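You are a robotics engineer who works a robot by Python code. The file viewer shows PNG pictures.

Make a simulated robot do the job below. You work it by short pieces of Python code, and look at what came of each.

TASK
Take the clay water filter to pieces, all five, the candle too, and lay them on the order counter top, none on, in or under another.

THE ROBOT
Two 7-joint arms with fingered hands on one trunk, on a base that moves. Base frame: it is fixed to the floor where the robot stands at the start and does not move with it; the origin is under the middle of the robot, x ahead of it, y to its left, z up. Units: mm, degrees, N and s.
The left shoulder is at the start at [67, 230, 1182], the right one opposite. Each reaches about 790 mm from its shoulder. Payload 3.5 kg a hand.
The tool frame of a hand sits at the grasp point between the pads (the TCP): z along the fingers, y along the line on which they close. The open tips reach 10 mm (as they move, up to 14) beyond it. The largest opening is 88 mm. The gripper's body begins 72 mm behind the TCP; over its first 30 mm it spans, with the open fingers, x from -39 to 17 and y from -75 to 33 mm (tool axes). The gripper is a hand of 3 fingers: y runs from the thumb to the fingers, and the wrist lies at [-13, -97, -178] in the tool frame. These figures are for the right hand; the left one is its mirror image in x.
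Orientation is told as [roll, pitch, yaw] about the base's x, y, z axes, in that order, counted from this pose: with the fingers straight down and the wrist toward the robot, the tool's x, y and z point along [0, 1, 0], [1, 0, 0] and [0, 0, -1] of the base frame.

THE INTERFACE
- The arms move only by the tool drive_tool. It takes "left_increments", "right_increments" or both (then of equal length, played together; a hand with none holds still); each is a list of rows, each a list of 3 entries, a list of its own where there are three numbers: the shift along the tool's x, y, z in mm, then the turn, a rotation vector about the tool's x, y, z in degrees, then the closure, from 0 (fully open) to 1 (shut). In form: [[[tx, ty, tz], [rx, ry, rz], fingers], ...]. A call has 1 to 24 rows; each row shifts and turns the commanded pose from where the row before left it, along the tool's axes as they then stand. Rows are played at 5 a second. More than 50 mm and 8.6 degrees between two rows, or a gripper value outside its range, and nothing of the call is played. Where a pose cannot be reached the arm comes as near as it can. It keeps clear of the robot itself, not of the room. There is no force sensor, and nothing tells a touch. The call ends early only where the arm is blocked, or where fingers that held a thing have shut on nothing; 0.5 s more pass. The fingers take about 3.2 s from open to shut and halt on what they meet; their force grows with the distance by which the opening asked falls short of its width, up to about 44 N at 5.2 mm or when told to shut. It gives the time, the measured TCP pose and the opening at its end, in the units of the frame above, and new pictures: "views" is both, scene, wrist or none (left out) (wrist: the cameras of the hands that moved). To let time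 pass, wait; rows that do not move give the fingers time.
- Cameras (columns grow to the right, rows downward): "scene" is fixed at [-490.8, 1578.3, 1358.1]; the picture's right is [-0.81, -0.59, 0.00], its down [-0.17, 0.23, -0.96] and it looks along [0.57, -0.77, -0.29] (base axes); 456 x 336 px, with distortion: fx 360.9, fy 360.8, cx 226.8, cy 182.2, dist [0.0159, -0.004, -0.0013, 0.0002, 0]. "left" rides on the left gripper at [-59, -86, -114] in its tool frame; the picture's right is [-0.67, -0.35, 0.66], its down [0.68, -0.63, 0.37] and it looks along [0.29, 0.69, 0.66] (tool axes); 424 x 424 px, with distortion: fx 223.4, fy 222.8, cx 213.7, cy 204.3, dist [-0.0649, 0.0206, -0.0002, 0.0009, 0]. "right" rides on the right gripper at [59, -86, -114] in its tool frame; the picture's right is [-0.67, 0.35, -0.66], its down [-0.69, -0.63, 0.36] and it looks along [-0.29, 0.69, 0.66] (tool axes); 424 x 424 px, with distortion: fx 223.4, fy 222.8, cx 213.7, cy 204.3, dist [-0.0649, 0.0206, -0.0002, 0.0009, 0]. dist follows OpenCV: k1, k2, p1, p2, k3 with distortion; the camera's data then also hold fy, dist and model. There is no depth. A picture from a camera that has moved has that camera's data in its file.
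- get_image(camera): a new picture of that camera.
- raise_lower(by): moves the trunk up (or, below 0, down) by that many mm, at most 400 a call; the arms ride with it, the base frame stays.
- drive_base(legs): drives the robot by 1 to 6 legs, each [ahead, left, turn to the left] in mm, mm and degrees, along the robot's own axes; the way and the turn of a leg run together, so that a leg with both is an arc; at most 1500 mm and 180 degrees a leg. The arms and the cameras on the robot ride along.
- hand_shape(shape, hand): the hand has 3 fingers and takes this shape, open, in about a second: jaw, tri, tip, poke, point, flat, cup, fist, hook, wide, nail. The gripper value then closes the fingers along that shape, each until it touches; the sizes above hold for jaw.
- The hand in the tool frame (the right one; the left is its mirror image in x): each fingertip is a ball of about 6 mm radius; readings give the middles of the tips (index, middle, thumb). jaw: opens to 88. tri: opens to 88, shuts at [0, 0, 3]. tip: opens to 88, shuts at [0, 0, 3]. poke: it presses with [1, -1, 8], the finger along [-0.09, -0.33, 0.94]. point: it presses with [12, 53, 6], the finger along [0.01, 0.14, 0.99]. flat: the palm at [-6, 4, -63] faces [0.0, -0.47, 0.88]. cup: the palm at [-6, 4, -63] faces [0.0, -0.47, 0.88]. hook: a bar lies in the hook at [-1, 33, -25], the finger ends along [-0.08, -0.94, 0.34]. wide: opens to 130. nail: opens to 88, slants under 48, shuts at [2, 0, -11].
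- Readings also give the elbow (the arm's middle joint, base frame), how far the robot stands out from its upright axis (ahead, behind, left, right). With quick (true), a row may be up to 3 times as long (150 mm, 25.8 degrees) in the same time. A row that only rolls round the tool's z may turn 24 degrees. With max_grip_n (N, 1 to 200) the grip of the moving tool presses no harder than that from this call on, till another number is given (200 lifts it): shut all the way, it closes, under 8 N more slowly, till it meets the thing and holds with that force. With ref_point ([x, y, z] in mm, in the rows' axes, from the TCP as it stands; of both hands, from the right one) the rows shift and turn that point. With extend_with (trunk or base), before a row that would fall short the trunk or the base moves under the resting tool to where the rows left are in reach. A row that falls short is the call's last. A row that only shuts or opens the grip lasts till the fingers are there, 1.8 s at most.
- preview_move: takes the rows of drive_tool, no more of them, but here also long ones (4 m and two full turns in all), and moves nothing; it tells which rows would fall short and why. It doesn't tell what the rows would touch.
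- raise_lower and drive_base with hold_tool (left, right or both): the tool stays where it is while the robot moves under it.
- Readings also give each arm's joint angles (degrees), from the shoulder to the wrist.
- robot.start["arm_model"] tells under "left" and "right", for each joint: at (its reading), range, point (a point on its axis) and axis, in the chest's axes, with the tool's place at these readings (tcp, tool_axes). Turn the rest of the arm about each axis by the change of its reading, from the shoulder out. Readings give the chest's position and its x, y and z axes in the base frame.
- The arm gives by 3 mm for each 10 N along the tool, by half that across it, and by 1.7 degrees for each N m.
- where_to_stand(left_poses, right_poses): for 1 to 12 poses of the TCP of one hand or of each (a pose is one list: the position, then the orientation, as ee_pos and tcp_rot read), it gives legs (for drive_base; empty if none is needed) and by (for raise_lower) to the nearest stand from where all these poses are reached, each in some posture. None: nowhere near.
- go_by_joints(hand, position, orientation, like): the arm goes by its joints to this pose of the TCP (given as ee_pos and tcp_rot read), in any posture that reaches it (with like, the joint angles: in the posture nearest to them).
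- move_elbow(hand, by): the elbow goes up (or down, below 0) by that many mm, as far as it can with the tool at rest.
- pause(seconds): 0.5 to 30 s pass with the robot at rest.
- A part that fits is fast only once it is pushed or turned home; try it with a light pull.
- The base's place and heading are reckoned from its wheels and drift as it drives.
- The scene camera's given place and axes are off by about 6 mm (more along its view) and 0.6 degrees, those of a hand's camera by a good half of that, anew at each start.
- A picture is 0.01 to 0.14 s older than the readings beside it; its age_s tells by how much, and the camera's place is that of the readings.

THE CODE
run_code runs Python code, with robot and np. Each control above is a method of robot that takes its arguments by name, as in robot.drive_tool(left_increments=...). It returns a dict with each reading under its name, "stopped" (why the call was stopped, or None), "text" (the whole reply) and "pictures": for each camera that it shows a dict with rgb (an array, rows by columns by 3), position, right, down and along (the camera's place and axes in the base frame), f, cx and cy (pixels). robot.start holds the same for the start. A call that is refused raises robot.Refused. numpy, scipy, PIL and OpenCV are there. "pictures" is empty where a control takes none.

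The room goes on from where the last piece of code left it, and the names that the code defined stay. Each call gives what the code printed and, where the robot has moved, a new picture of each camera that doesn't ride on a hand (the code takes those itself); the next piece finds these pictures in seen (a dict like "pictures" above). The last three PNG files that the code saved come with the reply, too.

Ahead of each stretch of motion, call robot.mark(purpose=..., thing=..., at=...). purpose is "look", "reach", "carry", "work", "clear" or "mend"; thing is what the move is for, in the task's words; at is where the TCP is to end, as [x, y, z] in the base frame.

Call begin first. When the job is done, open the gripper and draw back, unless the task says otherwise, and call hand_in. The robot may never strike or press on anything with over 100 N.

Request:
begin()

```text
The code runs in /workdir/runs/start0.
time: 0.0
left_ee_pos: [501.3, 212.7, 1441.2]
left_tcp_rot: [0.0, 0.1, 0.0]
left_finger_gap: 87.5
left_shape: jaw
left_fingertips: [[-5.0, 49.1, 1.8], [8.7, 49.9, 2.9], [0.1, -50.8, 1.1]]
left_joint angles: [139.8, 55.9, -68.2, 53.0, 142.2, -137.9, 81.4]
left_elbow: [250.7, 331.1, 1401.5]
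right_ee_pos: [412.2, -256.7, 1499.8]
right_tcp_rot: [0.0, -0.2, 0.0]
right_finger_gap: 87.6
right_shape: jaw
right_fingertips: [[4.7, 48.9, 2.6], [-8.7, 49.7, 2.5], [0.3, -50.0, 1.3]]
right_joint angles: [157.8, 62.4, -86.0, 51.3, 163.4, -148.2, 84.6]
right_elbow: [181.4, -347.8, 1432.9]
trunk travel left (down, up): [-231.0, 224.0]
robot x, y, heading: [6.3, 3.8, -0.2]
stands out: [565.0, 230.0, 399.0, 412.0]
chest position: [13.5, 0.3, 1154.4]
chest axes: [[0.9908, 0.0, -0.1355], [0.0, 1.0, 0.0001], [0.1355, -0.0001, 0.9908]]
at 0 s; pictures: scene
```

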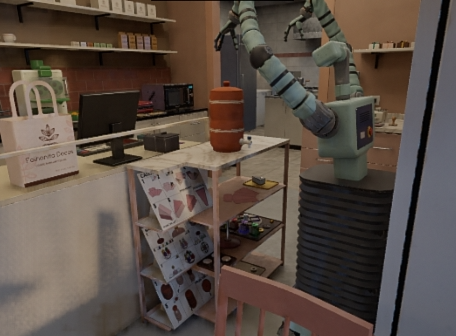

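```python
from PIL import Image
import cv2, json
print({k:v for k,v in robot.start.items() if k not in ('pictures',)})
def save(p,name,s=2):
    im=Image.fromarray(p['rgb']); im=im.resize((im.width*s,im.height*s),Image.LANCZOS); im.save(name)
P={}
for c in ['scene','left','right']:
    r=robot.get_image(camera=c)
    p=r['pictures'][c]; P[c]=p
    print(c,{k:v for k,v in p.items() if k!='rgb'})
    save(p,c+'.png',3 if c=='scene' else 2)
```

```text
{'stopped': None, 'text': 'time: 0.0\nleft_ee_pos: [501.3, 212.7, 1441.2]\nleft_tcp_rot: [0.0, 0.1, 0.0]\nleft_finger_gap: 87.5\nleft_shape: jaw\nleft_fingertips: [[-5.0, 49.1, 1.8], [8.7, 49.9, 2.9], [0.1, -50.8, 1.1]]\nleft_joint angles: [139.8, 55.9, -68.2, 53.0, 142.2, -137.9, 81.4]\nleft_elbow: [250.7, 331.1, 1401.5]\nright_ee_pos: [412.2, -256.7, 1499.8]\nright_tcp_rot: [0.0, -0.2, 0.0]\nright_finger_gap: 87.6\nright_shape: jaw\nright_fingertips: [[4.7, 48.9, 2.6], [-8.7, 49.7, 2.5], [0.3, -50.0, 1.3]]\nright_joint angles: [157.8, 62.4, -86.0, 51.3, 163.4, -148.2, 84.6]\nright_elbow: [181.4, -347.8, 1432.9]\ntrunk travel left (down, up): [-231.0, 224.0]\nrobot x, y, heading: [6.3, 3.8, -0.2]\nstands out: [565.0, 230.0, 399.0, 412.0]\nchest position: [13.5, 0.3, 1154.4]\nchest axes: [[0.9908, 0.0, -0.1355], [0.0, 1.0, 0.0001], [0.1355, -0.0001, 0.9908]]', 'time': 0.0, 'left_ee_pos': [501.3, 212.7, 1441.2], 'left_tcp_rot': [0.0, 0.1, 0.0], 'left_finger_gap': 87.5, 'left_shape': 'jaw', 'left_fingertips': [[-5.0, 49.1, 1.8], [8.7, 49.9, 2.9], [0.1, -50.8, 1.1]], 'left_joint angles': [139.8, 55.9, -68.2, 53.0, 142.2, -137.9, 81.4], 'left_elbow': [250.7, 331.1, 1401.5], 'right_ee_pos': [412.2, -256.7, 1499.8], 'right_tcp_rot': [0.0, -0.2, 0.0], 'right_finger_gap': 87.6, 'right_shape': 'jaw', 'right_fingertips': [[4.7, 48.9,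 2.6], [-8.7, 49.7, 2.5], [0.3, -50.0, 1.3]], 'right_joint angles': [157.8, 62.4, -86.0, 51.3, 163.4, -148.2, 84.6], 'right_elbow': [181.4, -347.8, 1432.9], 'trunk travel left (down, up)': [-231.0, 224.0], 'robot x, y, heading': [6.3, 3.8, -0.2], 'stands out': [565.0, 230.0, 399.0, 412.0], 'chest position': [13.5, 0.3, 1154.4], 'chest axes': [[0.9908, 0.0, -0.1355], [0.0, 1.0, 0.0001], [0.1355, -0.0001, 0.9908]], 'arm_model': {'left': {'at': [139.8, 55.95, -68.2, 53.03, 142.17, -137.89, 81.39], 'range': [[-66.0, 170.0], [-23.0, 147.0], [-147.0, 147.0], [2.0, 144.0], [-164.0, 164.0], [-164.0, 164.0], [-172.0, 172.0]], 'point': [[36.7, 173.2, 0.9], [49.5, 230.2, 34.4], [94.8, 268.3, 102.7], [203.1, 331.5, 274.6], [247.2, 314.7, 358.1], [319.9, 225.2, 514.6], [358.7, 225.2, 475.7]], 'axis': [[0.0008, -0.9554, -0.2954], [-0.7655, -0.1906, 0.6146], [-0.5013, -0.4222, -0.7553], [0.8606, -0.1521, -0.4861], [-0.3736, 0.4602, -0.8054], [-0.9593, -0.1304, -0.2505], [-0.7063, 0.0004, 0.7079]], 'slides': [False, False, False, False, False, False, False], 'tcp': [440.4, 212.4, 351.9], 'tool_axes': [[-0.0005, 1.0, -0.0011], [0.9904, 0.0007, 0.1381], [0.1381, -0.001, -0.9904]]}, 'right': {'at': [157.8, 62.39, -85.97, 51.3, 163.37, -148.21, 84.61], 'range': [[-66.0, 170.0], [-23.0, 147.0], [-147.0, 147.0], [2.0, 144.0], [-164.0, 164.0], [-164.0, 164.0], [-172.0, 172.0]], 'point': [[36.7, -172.9, 0.9], [44.2, -228.9, 37.6], [68.0, -272.7, 112.9], [129.5, -349.7, 301.5], [161.2, -341.8, 391.6], [223.9, -268.3, 560.4], [262.7, -268.3, 521.4]], 'axis': [[-0.0008, -0.9553, 0.2956], [0.9268, -0.1117, -0.3584], [0.264, -0.485, 0.8338], [-0.9433, 0.0505, 0.3281], [0.3221, 0.3782, 0.8679], [0.9636, -0.0819, 0.2543], [0.706, 0.0002, -0.7082]], 'slides': [False, False, False, False, False, False,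 False], 'tcp': [344.3, -255.6, 397.6], 'tool_axes': [[0.0004, 1.0, 0.0007], [0.9905, -0.0005, 0.1376], [0.1376, 0.0007, -0.9905]]}}}
scene {'position': array([-490.8, 1578.3, 1358.1]), 'right': array([-0.8057, -0.5924,  0.    ]), 'down': array([-0.1703,  0.2316, -0.9578]), 'along': array([ 0.5674, -0.7716, -0.2875]), 'f': 360.9, 'cx': 226.8, 'cy': 182.2, 'fy': 360.8, 'dist': array([ 0.0159, -0.004 , -0.0013,  0.0002,  0.    ]), 'model': 'radial', 'age_s': 0.046}
left {'position': array([ 415.9,  153.3, 1554.9]), 'right': array([-0.3479, -0.6703, -0.6555]), 'down': array([-0.6308,  0.6846, -0.3653]), 'along': array([ 0.6936,  0.2864, -0.661 ]), 'f': 223.4, 'cx': 213.7, 'cy': 204.3, 'fy': 222.8, 'dist': array([-0.0649,  0.0206, -0.0002,  0.0009,  0.    ]), 'model': 'radial', 'age_s': 0.037}
right {'position': array([ 326.1, -196.5, 1612.5]), 'right': array([ 0.3495, -0.6721,  0.6527]), 'down': array([-0.6301, -0.6843, -0.3671]), 'along': array([ 0.6934, -0.283 , -0.6627]), 'f': 223.4, 'cx': 213.7, 'cy': 204.3, 'fy': 222.8, 'dist': array([-0.0649,  0.0206, -0.0002,  0.0009,  0.    ]), 'model': 'radial', 'age_s': 0.023}
at 0 s; pictures: scene.png, left.png, right.png
```

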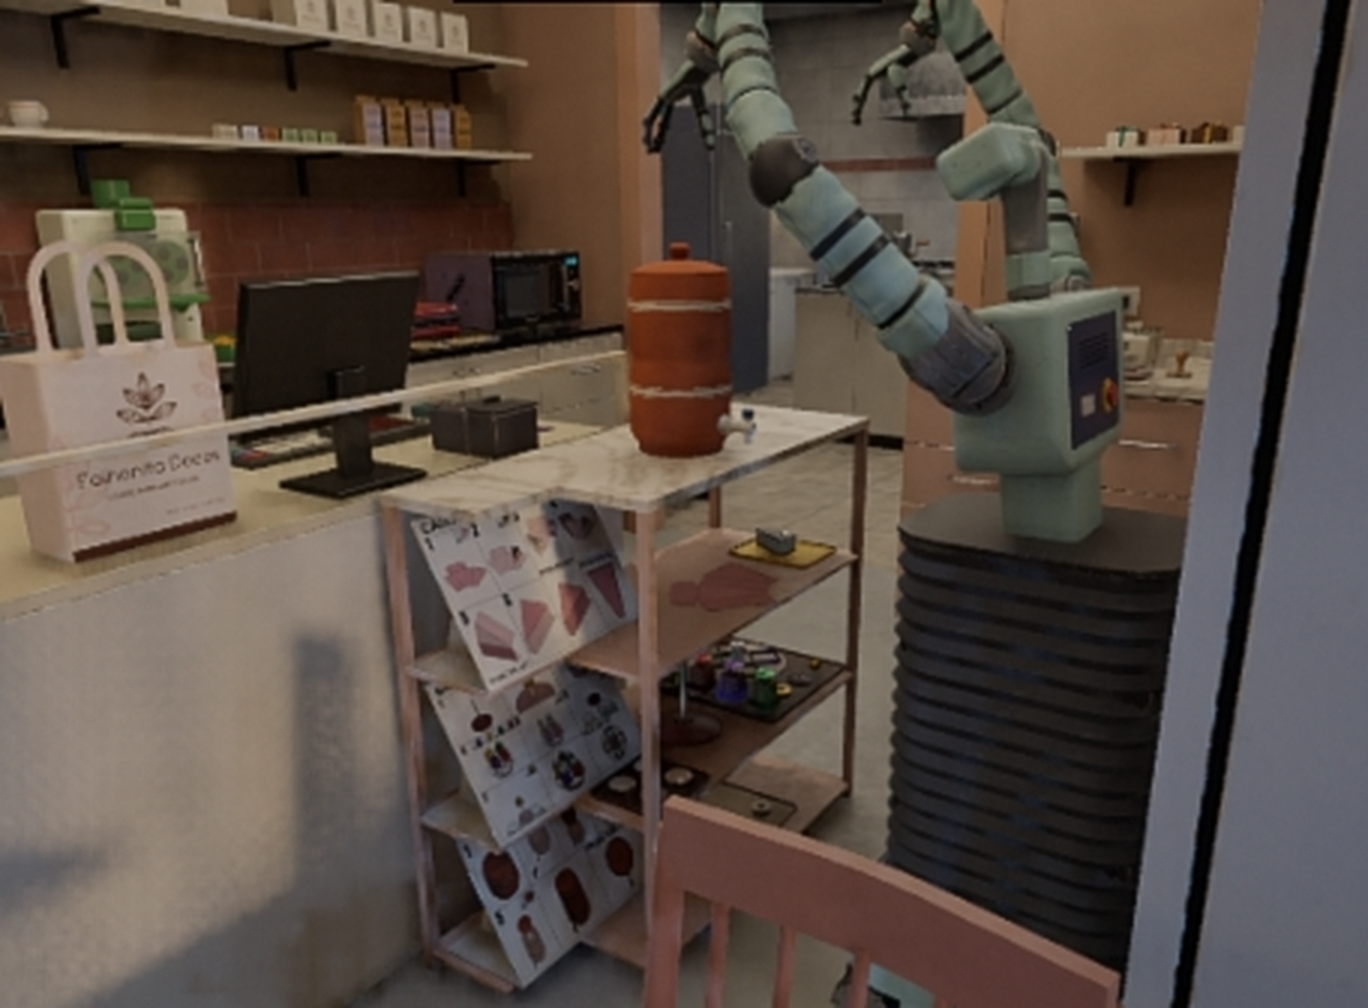

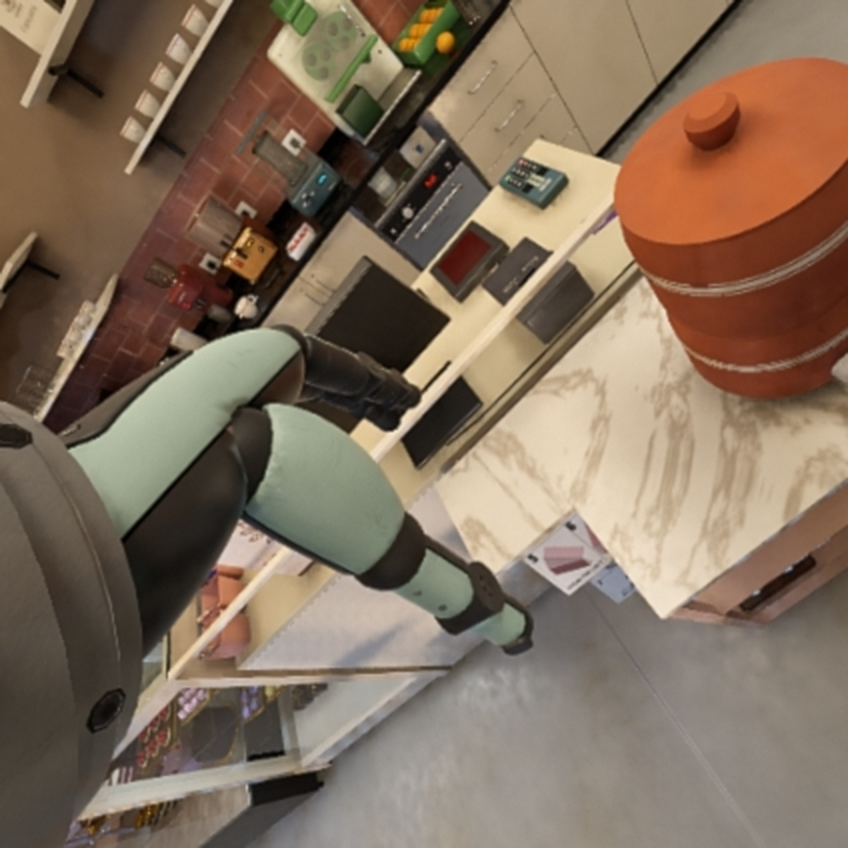

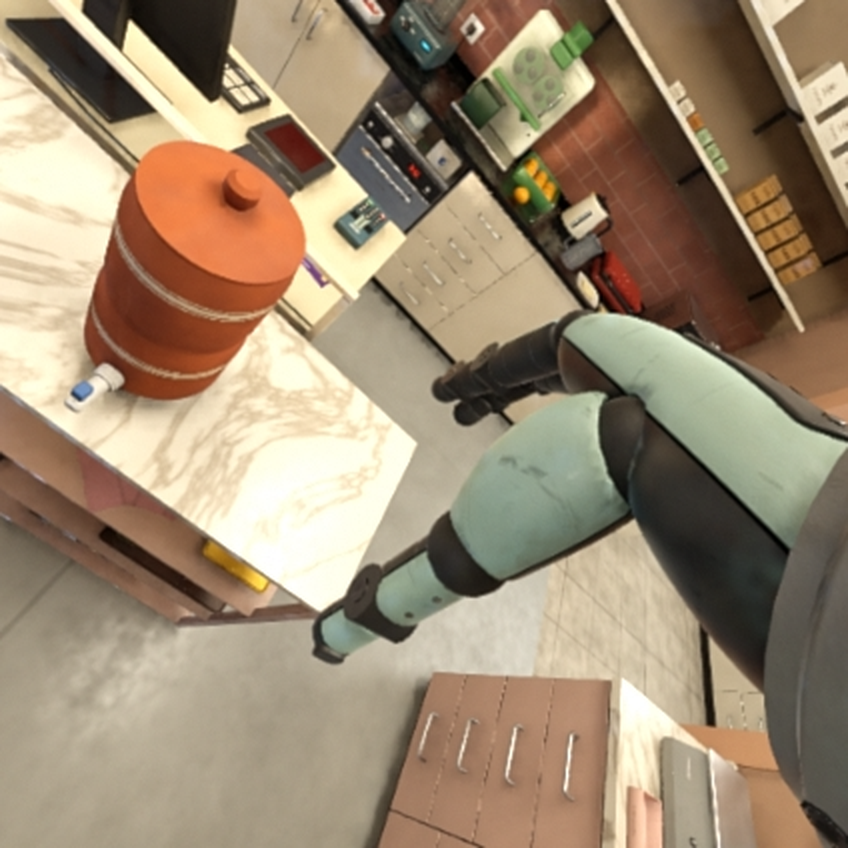

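```python
from scipy.spatial.transform import Rotation as Rot
from scipy.optimize import least_squares
def K(p): return np.array([[p['f'],0,p['cx']],[0,p['fy'],p['cy']],[0,0,1.]])
def Rc(p):
    M=np.array([p['right'],p['down'],p['along']]).T
    u,s,vt=np.linalg.svd(M); return u@vt
def ray(p,uv):
    x=cv2.undistortPoints(np.array([[uv]],float),K(p),np.array(p['dist']))[0,0]
    d=Rc(p)@np.array([x[0],x[1],1.]); return np.array(p['position'],float),d/np.linalg.norm(d)
def proj(p,X):
    X=np.atleast_2d(np.array(X,float)); Xc=(X-p['position'])@Rc(p)
    uv,_=cv2.projectPoints(Xc,np.zeros(3),np.zeros(3),K(p),np.array(p['dist'])); return uv[:,0]
def tri(obs):
    A=np.zeros((3,3));b=np.zeros(3);rs=[]
    for p,uv in obs:
        o,d=ray(p,uv);M=np.eye(3)-np.outer(d,d);A+=M;b+=M@o;rs.append((o,M))
    X=np.linalg.solve(A,b); return X.round(1),[round(float(np.linalg.norm(M@(X-o))),1) for o,M in rs]
def onz(p,uv,z):
    o,d=ray(p,uv); return (o+d*(z-o[2])/d[2]).round(1)
def U(u,v,s): return ((u+.5)/s-.5,(v+.5)/s-.5)
S,L,R=P['scene'],P['left'],P['right']
print('knob top',tri([(S,U(679,245,3)),(L,U(711,112,2)),(R,U(245,184,2))]))
print('corner near left',tri([(S,U(645,503,3)),(L,U(663,617,2))]))
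print('corner near right',tri([(S,U(868,418,3)),(R,U(320,612,2))]))
print('corner far left',tri([(S,U(376,496,3)),(L,U(436,484,2))]))
print('notch',tri([(S,U(560,487,3)),(L,U(577,511,2))]))
print('tap',tri([(S,U(748,412,3)),(R,U(82,390,2))]))
def crop(p,box,s,name):
    im=Image.fromarray(p['rgb']).crop(box); im=im.resize((im.width*s,im.height*s),Image.BICUBIC); im.save(name)
crop(S,(180,70,300,180),8,'a.png')
crop(R,(20,60,170,220),6,'b.png')
crop(L,(290,20,424,210),6,'c.png')
```

```text
knob top (array([ 694.6,  -41. , 1306. ]), [15.4, 8.0, 10.0])
corner near left (array([524.6, 286.8, 937. ]), [4.1, 4.1])
corner near right (array([ 533.5, -480.3,  963. ]), [1.2, 1.2])
corner far left (array([919. , 491.1, 927.7]), [6.2, 6.2])
notch (array([694.9, 295.7, 939.1]), [4.8, 4.8])
tap (array([ 551.5,  -50.4, 1030. ]), [6.3, 6.3])
at 0 s; pictures: a.png, b.png, c.png
```

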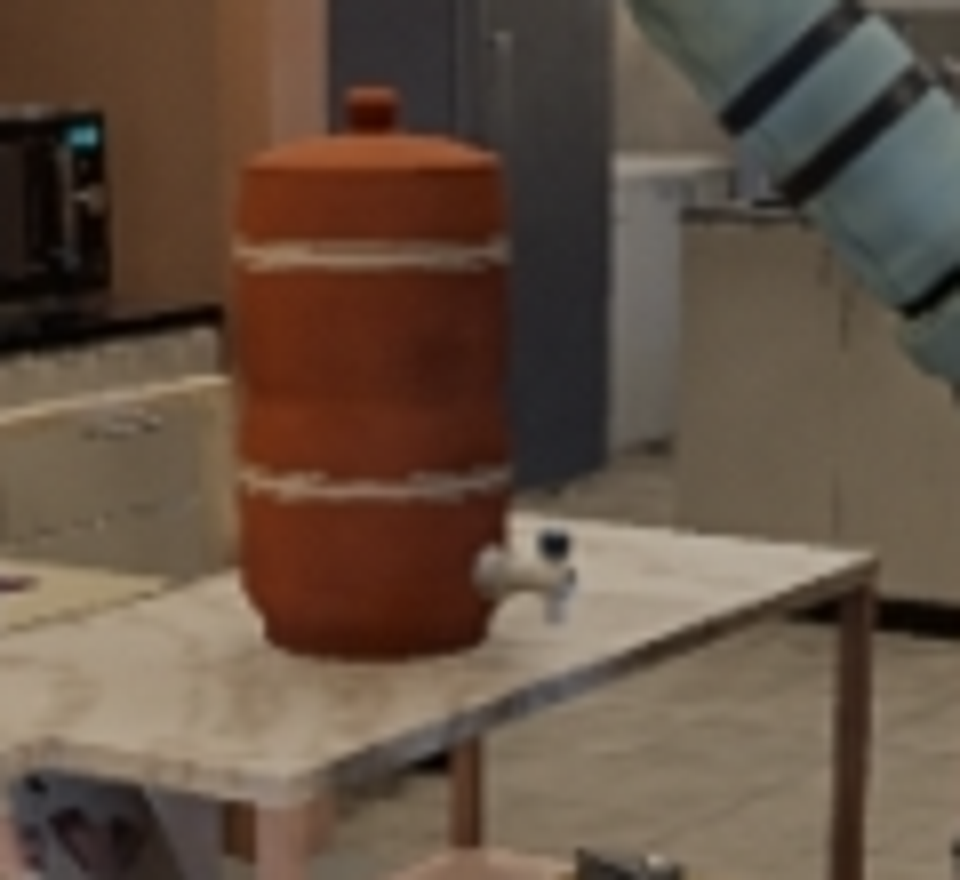

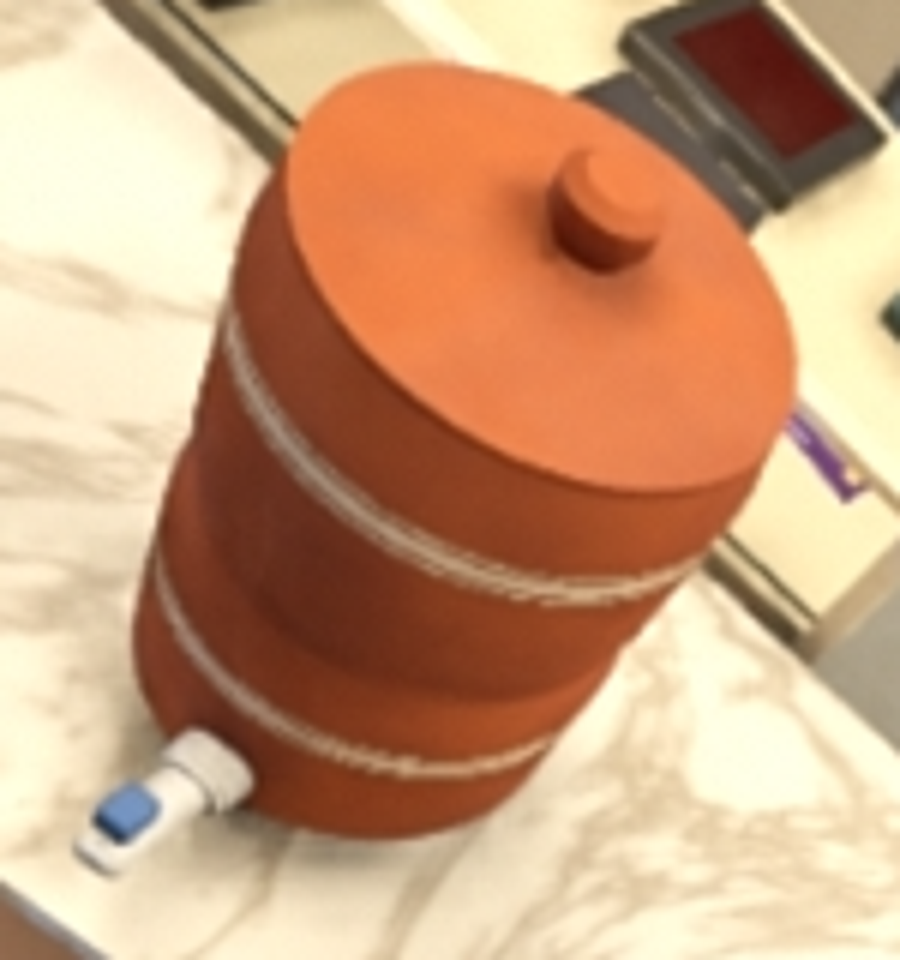

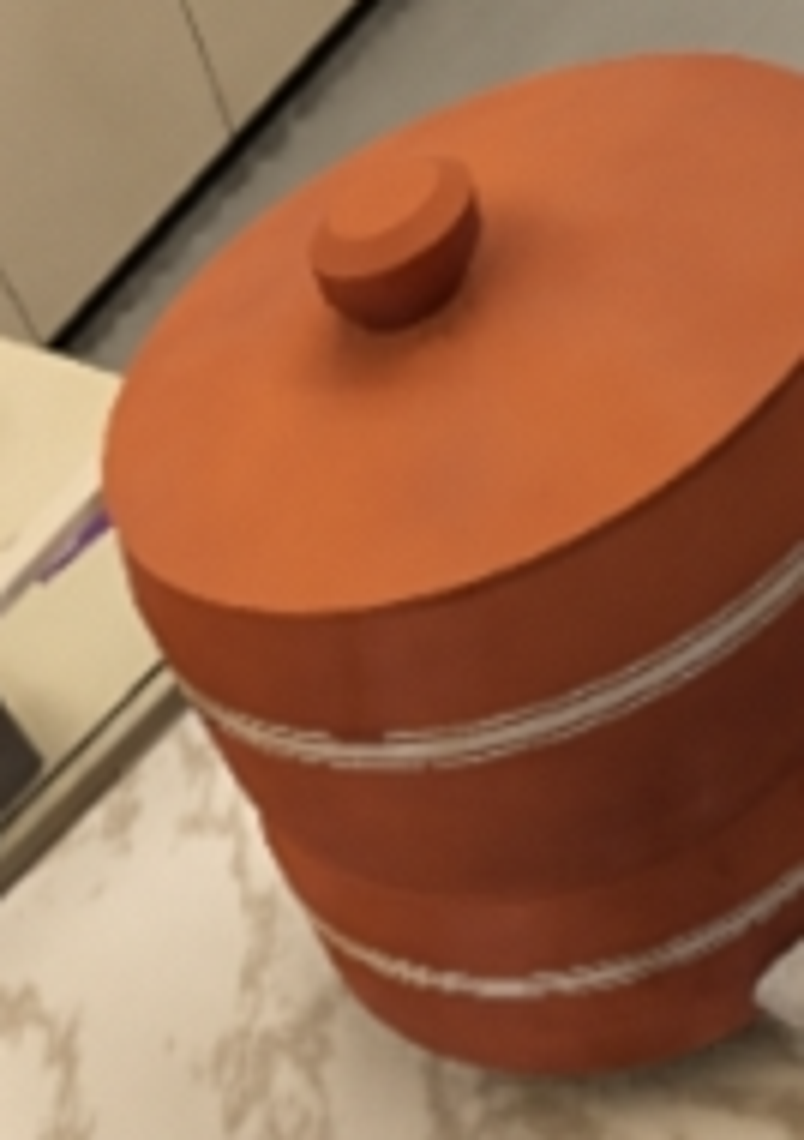

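```python
def C(box,s): return lambda u,v:(box[0]+(u+.5)/s-.5,box[1]+(v+.5)/s-.5)
cS=C((180,70),8);cR=C((20,60),6);cL=C((290,20),6)
print('knob',tri([(L,cL(377,197)),(R,cR(620,185))]))
print('knob',tri([(L,cL(377,197)),(S,cS(373,90))]),tri([(R,cR(620,185)),(S,cS(373,90))]))
def circ(c,r,n=200,ax=(0,0,1)):
    t=np.linspace(0,2*np.pi,n);ax=np.array(ax,float);ax/=np.linalg.norm(ax)
    a=np.cross(ax,[0,1,0]) if abs(ax[1])<.9 else np.cross(ax,[1,0,0]);a/=np.linalg.norm(a);b=np.cross(ax,a)
    return np.array(c)+r*(np.outer(np.cos(t),a)+np.outer(np.sin(t),b))
def fitcirc(obs,x0,fix={}):
    def f(x):
        e=[]
        for p,uvs in obs:
            q=proj(p,circ(x[:3],x[3],1500))
            for uv in uvs: e.append(np.linalg.norm(q-uv,axis=1).min())
        for k,v in fix.items(): e.append(x[k]-v)
        return e
    s=least_squares(f,x0,diff_step=1e-3,x_scale=10);return s.x.round(1),np.round(s.fun,1)
rimR=[cR(*a) for a in [(287,175),(310,105),(420,62),(560,95),(700,190),(790,330),(795,400),(750,470),(650,491),(500,455),(380,365),(310,265)]]
rimL=[cL(*a) for a in [(103,470),(130,370),(230,245),(400,130),(560,70),(700,52),(780,60),(790,360),(650,495),(480,580),(300,612),(170,590),(120,540)]]
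print(fitcirc([(R,rimR),(L,rimL)],[700,-40,1265,85]))
def topview(p,z,xr=(400,1100),yr=(-650,650),res=1.0):
    xs=np.arange(xr[1],xr[0],-res);ys=np.arange(yr[1],yr[0],-res)
    Y,X=np.meshgrid(ys,xs);pts=np.c_[X.ravel(),Y.ravel(),np.full(X.size,z)]
    Xc=(pts-p['position'])@Rc(p);x=Xc[:,0]/Xc[:,2];y=Xc[:,1]/Xc[:,2];r2=x*x+y*y;k1,k2,p1,p2,_=p['dist']
    d=1+k1*r2+k2*r2*r2
    u=p['f']*(x*d+2*p1*x*y+p2*(r2+2*x*x))+p['cx'];v=p['fy']*(y*d+p1*(r2+2*y*y)+2*p2*x*y)+p['cy']
    u[Xc[:,2]<1]=-99
    im=cv2.remap(p['rgb'],u.reshape(X.shape).astype('f4'),v.reshape(X.shape).astype('f4'),cv2.INTER_CUBIC)
    im=np.ascontiguousarray(im)
    st=100 if (xr[1]-xr[0])>300 else 20
    for x in range(int(np.ceil(xr[0]/st)*st),int(xr[1]),st):
        r=int((xr[1]-x)/res);cv2.line(im,(0,r),(12,r),(0,0,255),1);cv2.putText(im,str(x),(14,r+4),0,.4,(0,0,255))
        for y in range(int(np.ceil(yr[0]/st)*st),int(yr[1]),st):
            cv2.circle(im,(int((yr[1]-y)/res),r),1,(0,0,255),-1)
    for y in range(int(np.ceil(yr[0]/st)*st),int(yr[1]),st):
        c=int((yr[1]-y)/res);cv2.line(im,(c,0),(c,12),(0,0,255),1);cv2.putText(im,str(y),(c-12,24),0,.4,(0,0,255))
    return im
Image.fromarray(topview(L,950)).save('a.png');Image.fromarray(topview(R,950)).save('b.png');Image.fromarray(topview(S,950)).save('c.png')
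```

```text
knob (array([ 701.5,  -44.4, 1296.4]), [1.1, 1.1])
knob (array([ 685.7,  -26.3, 1319.1]), [6.5, 6.5]) (array([ 697.3,  -44. , 1312.4]), [11.5, 11.5])
(array([ 700.9,  -44.7, 1251.2,   86.4]), array([0.6, 1.3, 0.9, 0.2, 0.2, 0.2, 0.1, 0.8, 0.5, 1.2, 0.5, 0.1, 0.5,
       0.2, 0. , 0.2, 0.2, 0.3, 0.3, 1.9, 0.4, 0.4, 0.8, 0.2, 0.4]))
at 0 s; pictures: a.png, b.png, c.png
```

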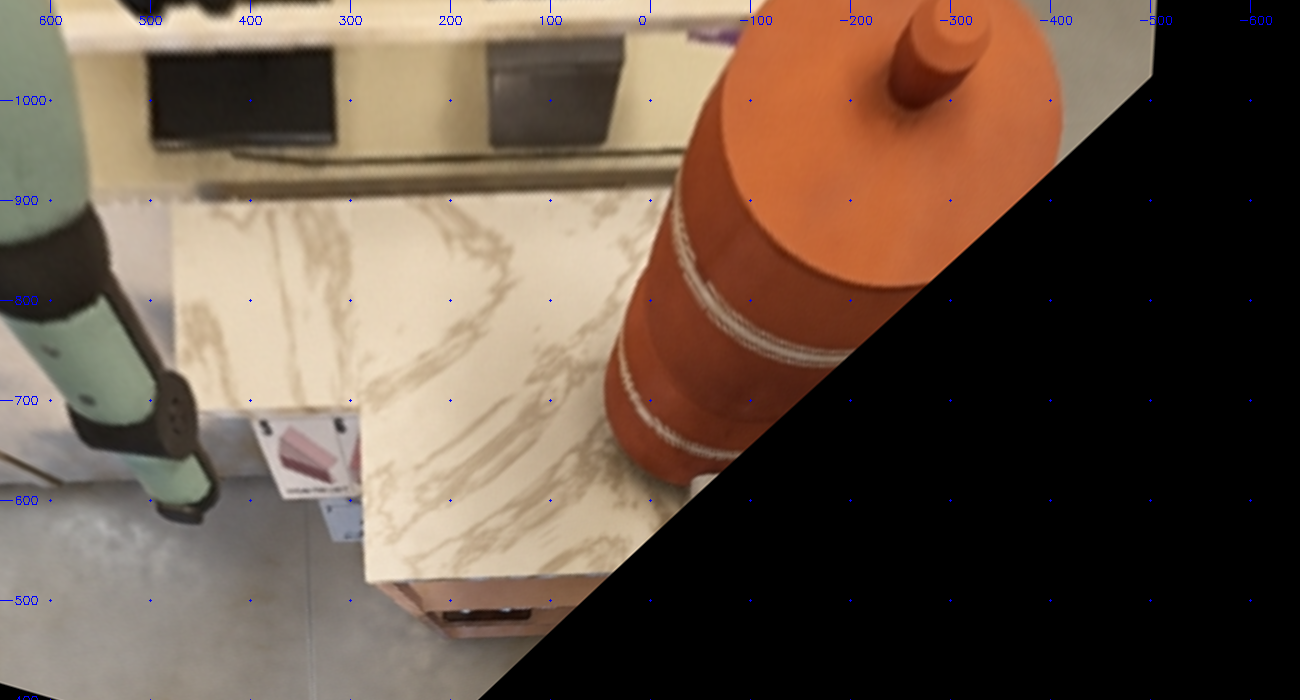

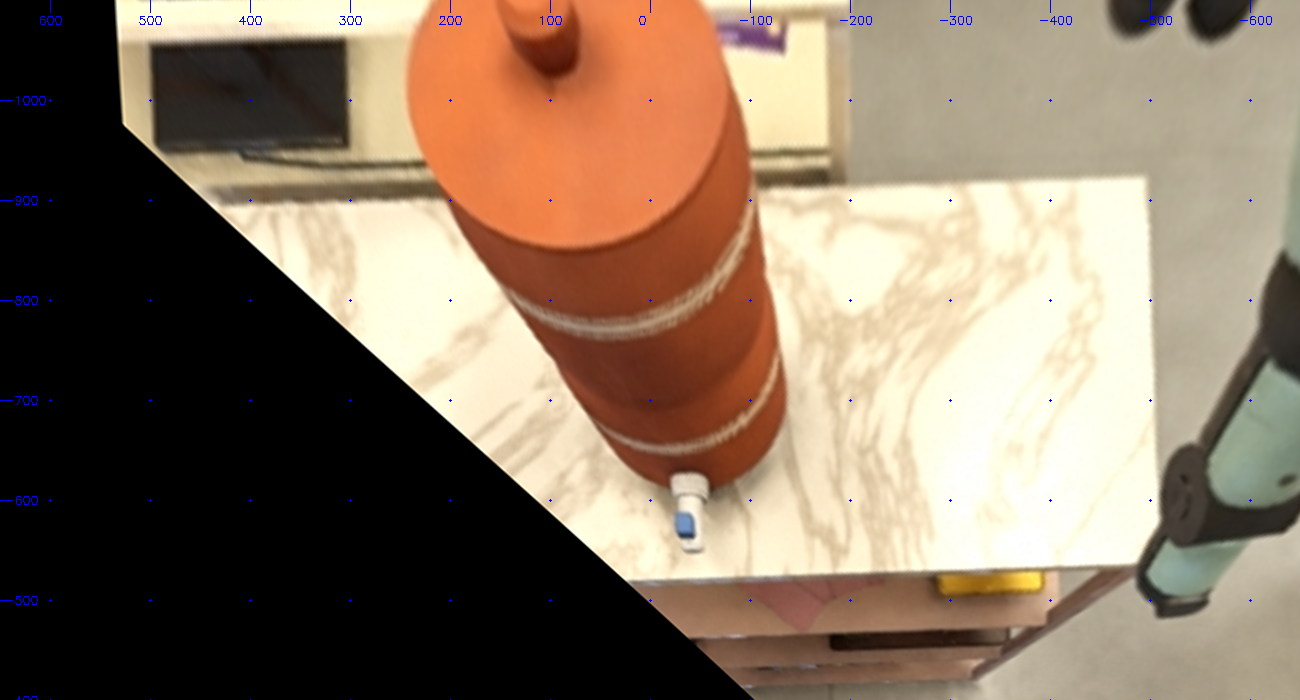

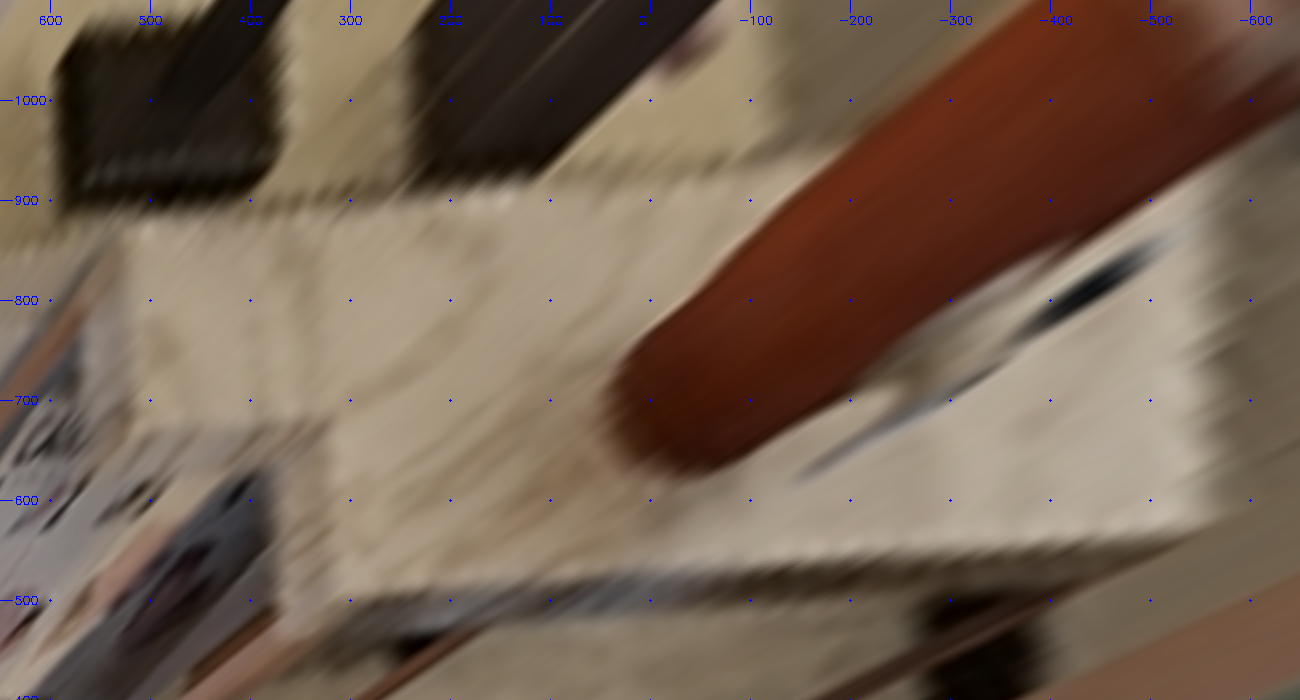

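```python
crop(S,(250,230,420,336),7,'a.png')
for z in (0,100,200,300): print(z,onz(S,U(835,1000,3),z),onz(S,U(880,862,3),z))
print(robot.where_to_stand(right_poses=[[701,-45,1283,0,0,0],[701,-45,1330,0,0,0]]))
print(robot.where_to_stand(left_poses=[[701,-45,1283,0,0,0],[701,-45,1330,0,0,0]]))
print(robot.where_to_stand(right_poses=[[701,-128,1230,0,0,90],[701,-128,1330,0,0,90]],left_poses=[[701,38,1230,0,0,-90],[701,38,1330,0,0,-90]]))
# counter height by matching L and R
for z in range(930,965,4):
    a=topview(L,z,(770,895),(220,380)).mean(2)[30:,50:];b=topview(R,z,(770,895),(220,380)).mean(2)[30:,50:]
    print(z,np.corrcoef(a.ravel(),b.ravel())[0,1])
```

```text
0 [264.6  78.8   0. ] [ 398.6 -373.9    0. ]
100 [208.9 189.3 100. ] [ 333.1 -230.2  100. ]
200 [153.3 299.7 200. ] [267.6 -86.4 200. ]
300 [ 97.7 410.1 300. ] [202.1  57.3 300. ]
{'stopped': None, 'text': 'legs: [[225.0, 75.0, 0.0]]\nby: 0.0', 'legs': [[225.0, 75.0, 0.0]], 'by': 0.0, 'pictures': {}}
{'stopped': None, 'text': 'legs: [[225.0, -150.0, 0.0]]\nby: 0.0', 'legs': [[225.0, -150.0, 0.0]], 'by': 0.0, 'pictures': {}}
{'stopped': None, 'text': 'legs: [[225.0, 0.0, 0.0]]\nby: 200.0', 'legs': [[225.0, 0.0, 0.0]], 'by': 200.0, 'pictures': {}}
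930 0.46474040228089813
934 0.4750414184563128
938 0.48129547243491155
942 0.48098199245423984
946 0.47263874731190264
950 0.4573129651031341
954 0.4386191201235142
958 0.41880982223328134
962 0.39801872399439703
at 0 s; pictures: scene, a.png
```

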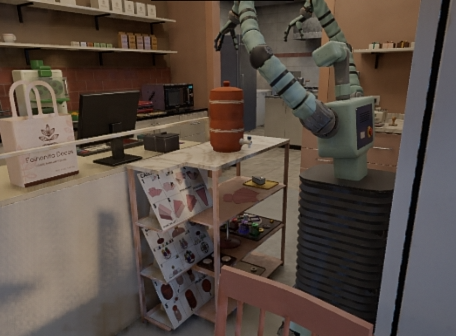

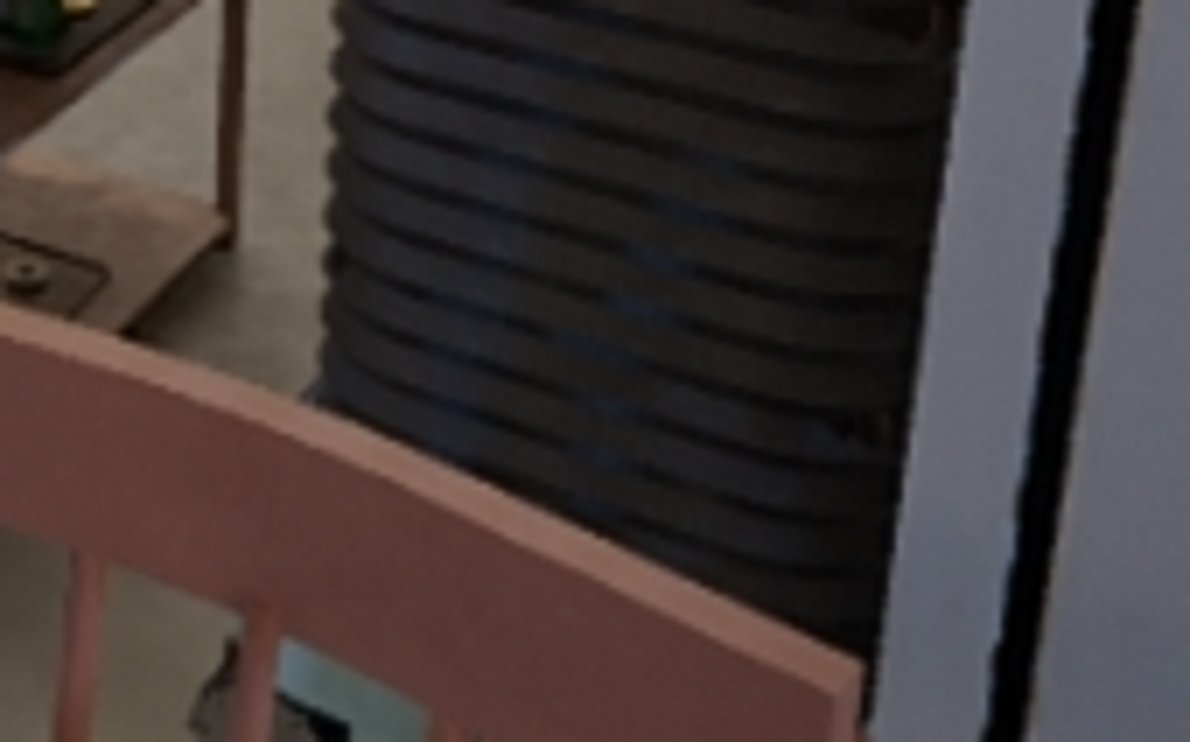

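```python
from scipy.spatial.transform import Slerp
R0=np.array([[0,1,0],[1,0,0],[0,0,-1.]]).T
def RM(rpy): return Rot.from_euler('xyz',rpy,degrees=True).as_matrix()@R0
def RPY(M): return Rot.from_matrix(M@R0.T).as_euler('xyz',degrees=True)
def rv(ax,deg): 
    ax=np.array(ax,float);return Rot.from_rotvec(ax/np.linalg.norm(ax)*np.radians(deg)).as_matrix()
AM=robot.start['arm_model']
st=dict(robot.start)
def upd(r):
    global st
    for k,v in r.items():
        if k not in('pictures','text'): st[k]=v
    return r
def chest(s=None):
    s=s or st;return np.array(s['chest position'],float),np.array(s['chest axes'],float).T
def rod(a,t):
    Kx=np.array([[0,-a[2],a[1]],[a[2],0,-a[0]],[-a[1],a[0],0]]);return np.eye(3)+np.sin(t)*Kx+(1-np.cos(t))*Kx@Kx
for h in AM:
    AM[h]['A']=np.array(AM[h]['axis'])/np.linalg.norm(AM[h]['axis'],axis=1)[:,None];AM[h]['P']=np.array(AM[h]['point'])
    u,_,vt=np.linalg.svd(np.array(AM[h]['tool_axes']).T);AM[h]['T']=u@vt
def fk(h,q,ch=None,pts=False):
    m=AM[h];cp,cR_=ch or chest();M=cR_.copy();t=cp.copy();J=[];A=[]
    for i in range(7):
        J.append(M@m['P'][i]+t);A.append(M@m['A'][i])
        Ri=rod(m['A'][i],np.radians(q[i]-m['at'][i]));t=t+M@(m['P'][i]-Ri@m['P'][i]);M=M@Ri
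    p=M@np.array(m['tcp'])+t;Rt=M@m['T']
    return (p,Rt,np.array(J),np.array(A)) if pts else (p,Rt)
def ik(h,p,M,q0,ch=None,it=80,cent=0.0):
    lo,hi=np.array(AM[h]['range']).T;q=np.clip(np.array(q0,float),lo,hi)
    for k in range(it):
        pp,Rt,J,A=fk(h,q,ch,True)
        e=np.r_[(np.array(p)-pp),200*Rot.from_matrix(M@Rt.T).as_rotvec()]
        if np.linalg.norm(e)<.05 and (cent==0 or k>25):break
        Ja=np.vstack([np.cross(A,pp-J).T,200*A.T])
        w=np.ones(7)
        for _ in range(2):
            Jw=Ja*w;Ji=Jw.T@np.linalg.inv(Jw@Jw.T+25*np.eye(6));dq=np.degrees(Ji@e)
            w=np.where(((q<=lo+1.01)&(dq<0))|((q>=hi-1.01)&(dq>0)),0,w)
        if cent and k<20:
            g=-((q-(lo+hi)/2)/((hi-lo)/2))**3*cent;dq+=g-Ji@Ja@g
        dq*=min(1,15/max(1e-9,abs(dq).max()));q=np.clip(q+dq,lo+1,hi-1)
    return q,np.linalg.norm(e),min((q-lo).min(),(hi-q).min())
rng=np.random.default_rng(0)
def ikall(h,p,M,ch=None,n=20):
    lo,hi=np.array(AM[h]['range']).T;out=[]
    for i in range(n):
        q,e,m=ik(h,p,M,rng.uniform(lo,hi),ch,cent=10)
        if e<1: out.append((m,q))
    out.sort(key=lambda a:-a[0]);return out
def pose(h): return np.array(st[h+'_ee_pos'],float),RM(st[h+'_tcp_rot'])
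print(fk('left',st['left_joint angles'])[0],fk('right',st['right_joint angles'])[0])
def track(h,poses,q=None,ch=None,v=True):
    q=np.array(st[h+'_joint angles'] if q is None else q,float)
    p0,M0=fk(h,q,ch)
    for p,M in poses:
        sl=Slerp([0,1],Rot.from_matrix([M0,M]));em=0
        for t in np.linspace(0,1,13)[1:]:
            q,e,m=ik(h,p0+(np.array(p)-p0)*t,sl(t).as_matrix(),q,ch,cent=1);em=max(em,e)
        p0,M0=np.array(p,float),M
        if v:print(h,np.round(p),RPY(M).round(),'q',q.round(),'err',round(em,1),'marg',round(m),'elb',fk(h,q,ch,True)[2][3].round())
    return q
for up in (0,100,200):
    ch=(chest()[0]+[200,0,up],chest()[1]);print(up)
    track('left',[([701,-45,1340],RM([0,0,-40])),([701,-45,1283],RM([0,0,-40])),([780,180,1330],RM([0,0,-10])),([780,180,985],RM([0,0,-10]))],ch=ch)
```

```text
[ 497.55411345  212.28296937 1443.33356291] [ 408.52795129 -255.38828017 1501.56977846]
0
left [ 701  -45 1340] [  0.   0. -40.] q [ 126.   31.  -52.   59.  128. -113.   59.] err 0.0 marg 36 elb [ 525.  225. 1341.]
left [ 701  -45 1283] [  0.   0. -40.] q [ 118.   34.  -51.   73.  122. -108.   64.] err 0.0 marg 42 elb [ 543.  251. 1306.]
left [ 780  180 1330] [  0.   0. -10.] q [ 119.   54.  -58.   62.  124. -118.   66.] err 0.0 marg 40 elb [ 509.  343. 1326.]
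left [780 180 985] [  0.   0. -10.] q [ 78.  61. -62. 101.  83. -79.  74.] err 0.0 marg 43 elb [ 503.  430. 1154.]
100
left [ 701  -45 1340] [  0.   0. -40.] q [ 115.   38.  -57.   81.  119. -100.   64.] err 0.0 marg 45 elb [ 547.  271. 1393.]
left [ 701  -45 1283] [  0.   0. -40.] q [108.  38. -58.  89. 112. -95.  66.] err 0.0 marg 52 elb [ 557.  285. 1361.]
left [ 780  180 1330] [  0.   0. -10.] q [ 108.   62.  -61.   83.  116. -103.   69.] err 0.0 marg 48 elb [ 505.  392. 1381.]
left [780 180 985] [  0.   0. -10.] q [ 68.  56. -65.  98.  68. -70.  74.] err 0.0 marg 46 elb [ 500.  424. 1198.]
200
left [ 701  -45 1340] [  0.   0. -40.] q [105.  39. -61.  94. 106. -90.  67.] err 0.0 marg 50 elb [ 560.  294. 1442.]
left [ 701  -45 1283] [  0.   0. -40.] q [ 98.  39. -63.  98.  98. -86.  68.] err 0.0 marg 46 elb [ 565.  301. 1408.]
left [ 780  180 1330] [  0.   0. -10.] q [ 96.  64. -62.  95. 104. -92.  72.] err 0.0 marg 49 elb [ 504.  418. 1434.]
left [780 180 985] [  0.   0. -10.] q [ 58.  48. -65.  88.  54. -60.  70.] err 0.0 marg 56 elb [ 490.  405. 1236.]
at 0 s; pictures: none, as the robot has not moved
```

```python
def show(r=None):
    s=st
    print('t',s['time'],'stop',s.get('stopped'),'base',s['robot x, y, heading'],'chest',s['chest position'],s['trunk travel left (down, up)'])
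    for h in('left','right'):print(' ',h,s[h+'_ee_pos'],s[h+'_tcp_rot'],'gap',s[h+'_finger_gap'],'q',s[h+'_joint angles'],'elb',s[h+'_elbow'])
def pics(cs=('left','right'),sv=True):
    o=[]
    for c in cs:
        r=robot.get_image(camera=c);p=r['pictures'][c];o.append(p)
        if sv:save(p,c+'.png',3 if c=='scene' else 2)
    return o
robot.mark(purpose='reach',thing='lid of the clay water filter',at=[701,-45,1283])
r=upd(robot.drive_base(legs=[[185,-80,0]]));show()
if not r['stopped']:
    r=upd(robot.raise_lower(by=150,hold_tool='both'));show()
print(r['text'])
L1,R1=pics()
```

```text
t 2.2 stop None base [191.5, -79.3, 0.2] chest [203.2, -81.7, 1155.1] [-231.0, 224.0]
  left [689.5, 130.8, 1439.8] [-0.1, 0.0, 0.2] gap 87.5 q [139.9, 55.9, -68.3, 52.9, 142.3, -138.0, 81.5] elb [437.9, 249.9, 1402.2]
  right [603.2, -337.1, 1498.5] [0.1, 0.2, 0.1] gap 87.5 q [157.9, 62.4, -86.1, 51.3, 163.6, -148.3, 84.7] elb [371.1, -430.3, 1432.3]
t 5.0 stop None base [191.3, -79.2, 0.2] chest [164.1, -81.4, 1306.2] [-381.0, 74.0]
  left [688.2, 132.2, 1439.9] [-0.1, 0.0, 0.2] gap 87.5 q [111.3, 66.6, -65.0, 86.4, 126.0, -113.3, 82.7] elb [418.6, 328.1, 1476.2]
  right [599.9, -336.0, 1496.9] [0.1, 0.1, 0.1] gap 87.5 q [130.5, 80.3, -78.6, 93.6, 142.5, -117.4, 82.8] elb [343.0, -522.3, 1516.4]
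time: 5.0
left_ee_pos: [688.2, 132.2, 1439.9]
left_tcp_rot: [-0.1, 0.0, 0.2]
left_finger_gap: 87.5
left_shape: jaw
left_fingertips: [[-5.0, 49.1, 1.8], [8.7, 49.9, 2.9], [0.1, -50.8, 1.1]]
left_joint angles: [111.3, 66.6, -65.0, 86.4, 126.0, -113.3, 82.7]
left_elbow: [418.6, 328.1, 1476.2]
right_ee_pos: [599.9, -336.0, 1496.9]
right_tcp_rot: [0.1, 0.1, 0.1]
right_finger_gap: 87.5
right_shape: jaw
right_fingertips: [[4.7, 48.9, 2.6], [-8.7, 49.7, 2.5], [0.3, -50.0, 1.3]]
right_joint angles: [130.5, 80.3, -78.6, 93.6, 142.5, -117.4, 82.8]
right_elbow: [343.0, -522.3, 1516.4]
trunk travel left (down, up): [-381.0, 74.0]
robot x, y, heading: [191.3, -79.2, 0.2]
stands out: [566.0, 254.0, 475.0, 512.0]
chest position: [164.1, -81.4, 1306.2]
chest axes: [[0.9998, 0.0024, -0.0184], [-0.0024, 1.0, 0.0002], [0.0184, -0.0001, 0.9998]]
at 5 s; pictures: scene, left.png, right.png
```

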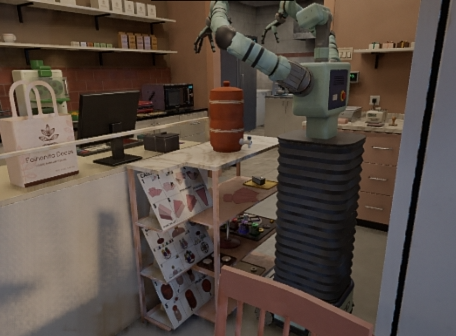

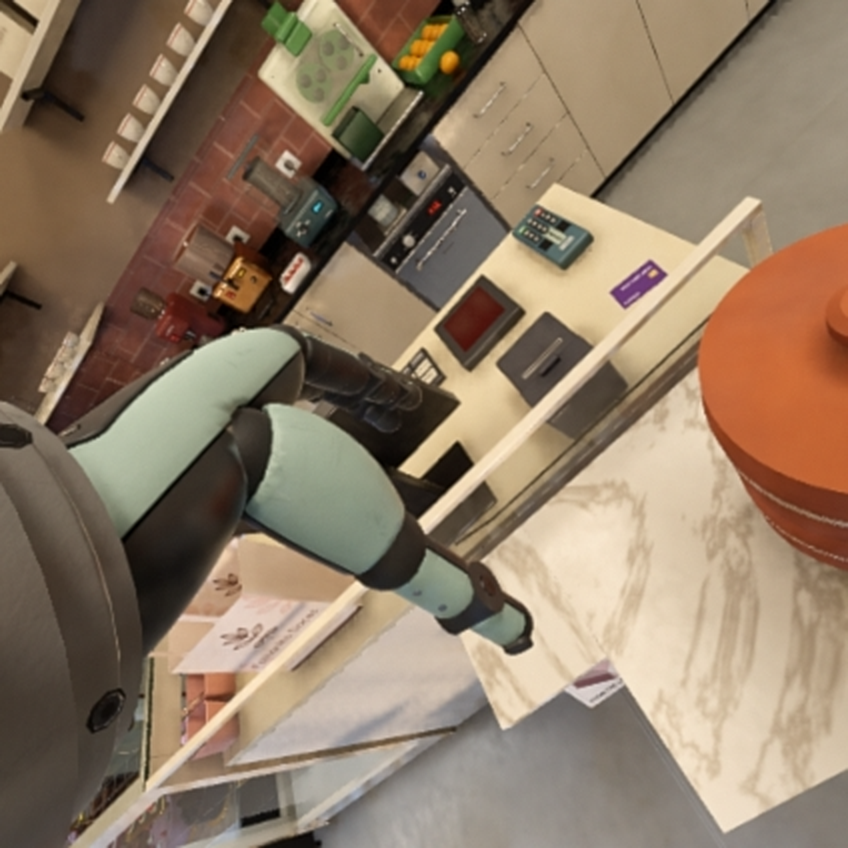

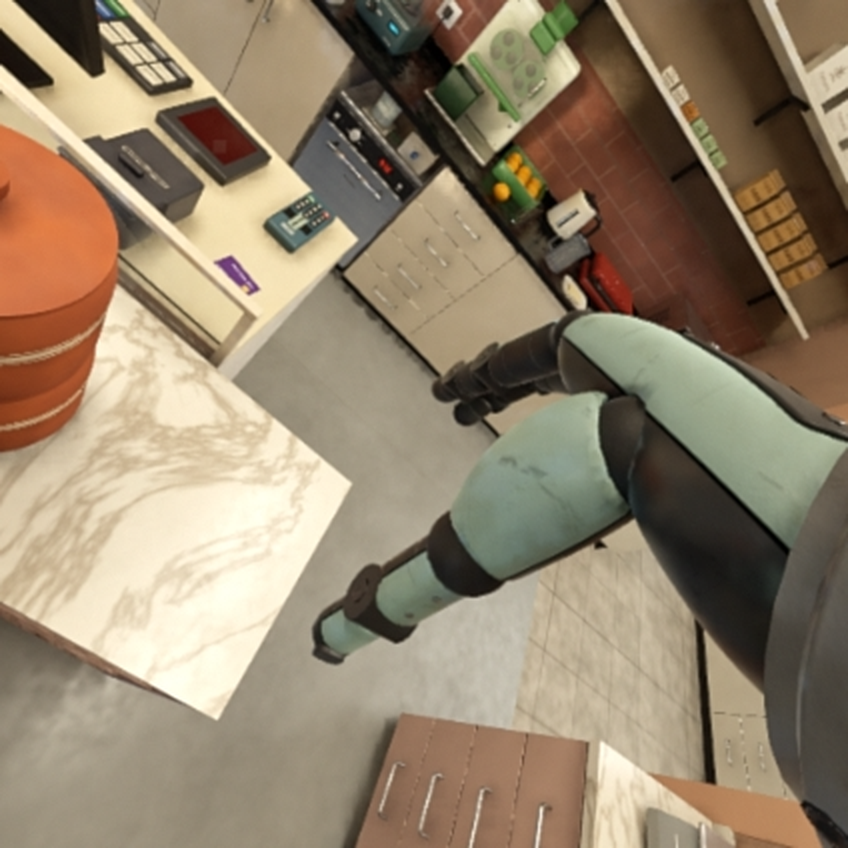

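```python
grip={'left':0.,'right':0.}
cmd={}
def plan(h,wps,step=40,rstep=7,n=None,start=None,ease=True):
    # wps: list of (pos, M, closure or None); returns list of (p,M,g)
    p0,M0=start or pose(h);g0=grip[h]
    Ps=[p0]+[np.array(w[0],float) for w in wps];Ms=[M0]+[w[1] for w in wps];G=[g0]
    for w in wps:G.append(G[-1] if len(w)<3 or w[2] is None else w[2])
    d=[max(np.linalg.norm(Ps[i+1]-Ps[i])/step,np.degrees(Rot.from_matrix(Ms[i].T@Ms[i+1]).magnitude())/rstep,1e-3) for i in range(len(wps))]
    s=np.r_[0,np.cumsum(d)]
    if n is None:n=max(1,int(np.ceil(s[-1]+(1 if ease and s[-1]>1.5 else 0))))
    w=np.ones(n)
    if ease and n>=3 and n-1>=s[-1]-1e-6:w[0]=w[-1]=.5
    ts=np.minimum(np.cumsum(w)/w.sum()*s[-1],s[-1]);sl=Slerp(s,Rot.from_matrix(Ms));Ps=np.array(Ps)
    return [(np.array([np.interp(t,s,Ps[:,k]) for k in range(3)]),sl(t).as_matrix(),float(np.interp(t,s,G))) for t in ts]
def rows(h,pl,start=None):
    p,M=start or pose(h);o=[]
    for p1,M1,g in pl:
        o.append([(M.T@(p1-p)).round(3).tolist(),np.degrees(Rot.from_matrix(M.T@M1).as_rotvec()).round(3).tolist(),round(min(1,max(0,g)),3)]);p,M=p1,M1
    return o
def go(left=None,right=None,step=40,rstep=7,prev=False,fromcmd=False,**kw):
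    W={h:w for h,w in(('left',left),('right',right)) if w}
    S0={h:(cmd[h] if fromcmd and h in cmd else pose(h)) for h in W}
    n=max(len(plan(h,w,step,rstep,start=S0[h])) for h,w in W.items())
    PL={h:plan(h,w,step,rstep,n,start=S0[h]) for h,w in W.items()};RW={h:rows(h,PL[h],S0[h]) for h in W}
    if prev:
        k=int(np.ceil(n/24));idx=list(range(n-1,-1,-k))[::-1]
        r=robot.preview_move(**{h+'_increments':rows(h,[PL[h][i] for i in idx],S0[h]) for h in W});print(n,'rows',r['text']);return r
    m=int(np.ceil(n/24));cuts=np.linspace(0,n,m+1).round().astype(int)
    for a,b in zip(cuts[:-1],cuts[1:]):
        r=upd(robot.drive_tool(**{h+'_increments':RW[h][a:b] for h in W},**kw))
        for h in W:grip[h]=PL[h][b-1][2];cmd[h]=PL[h][b-1][:2]
        if r['stopped']:
            print('STOPPED',r['stopped'])
            for h in W:cmd[h]=pose(h)
            break
    return r
def setgrip(n=1,**kw):
    G={h:kw.pop(h) for h in('left','right') if h in kw}
    r=upd(robot.drive_tool(**{h+'_increments':[[[0,0,0],[0,0,0],g]]*n for h,g in G.items()},**kw));grip.update(G)
    if r['stopped']:print('STOPPED',r['stopped'])
    return r
Mk=RM([0,0,-30])
w=[([698,-10,1375],RM([0,0,-24]),.25),([701,-45,1330],Mk,.3)]
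go(left=w,prev=True)
robot.mark(purpose='reach',thing='lid of the clay water filter',at=[701,-45,1283])
r=go(left=w);show()
L2,=pics(['left'])
```

```text
7 rows every row is in reach
left fingertips at the last pose, as now bent (base frame): [[739.0, -73.0, 1330.0], [747.0, -62.0, 1329.0], [656.0, -20.0, 1331.0]]
t 7.5 stop None base [191.3, -79.2, 0.2] chest [164.5, -81.9, 1306.2] [-381.0, 74.0]
  left [699.9, -44.2, 1331.6] [0.3, 0.2, -29.7] gap 63.0 q [99.4, 46.1, -60.0, 89.1, 111.5, -94.1, 65.3] elb [494.0, 253.9, 1413.7]
  right [599.9, -335.8, 1498.7] [0.1, 0.1, 0.1] gap 87.5 q [130.7, 80.3, -78.6, 93.5, 142.6, -117.5, 82.8] elb [338.9, -523.0, 1514.1]
at 8 s; pictures: scene, left.png
```

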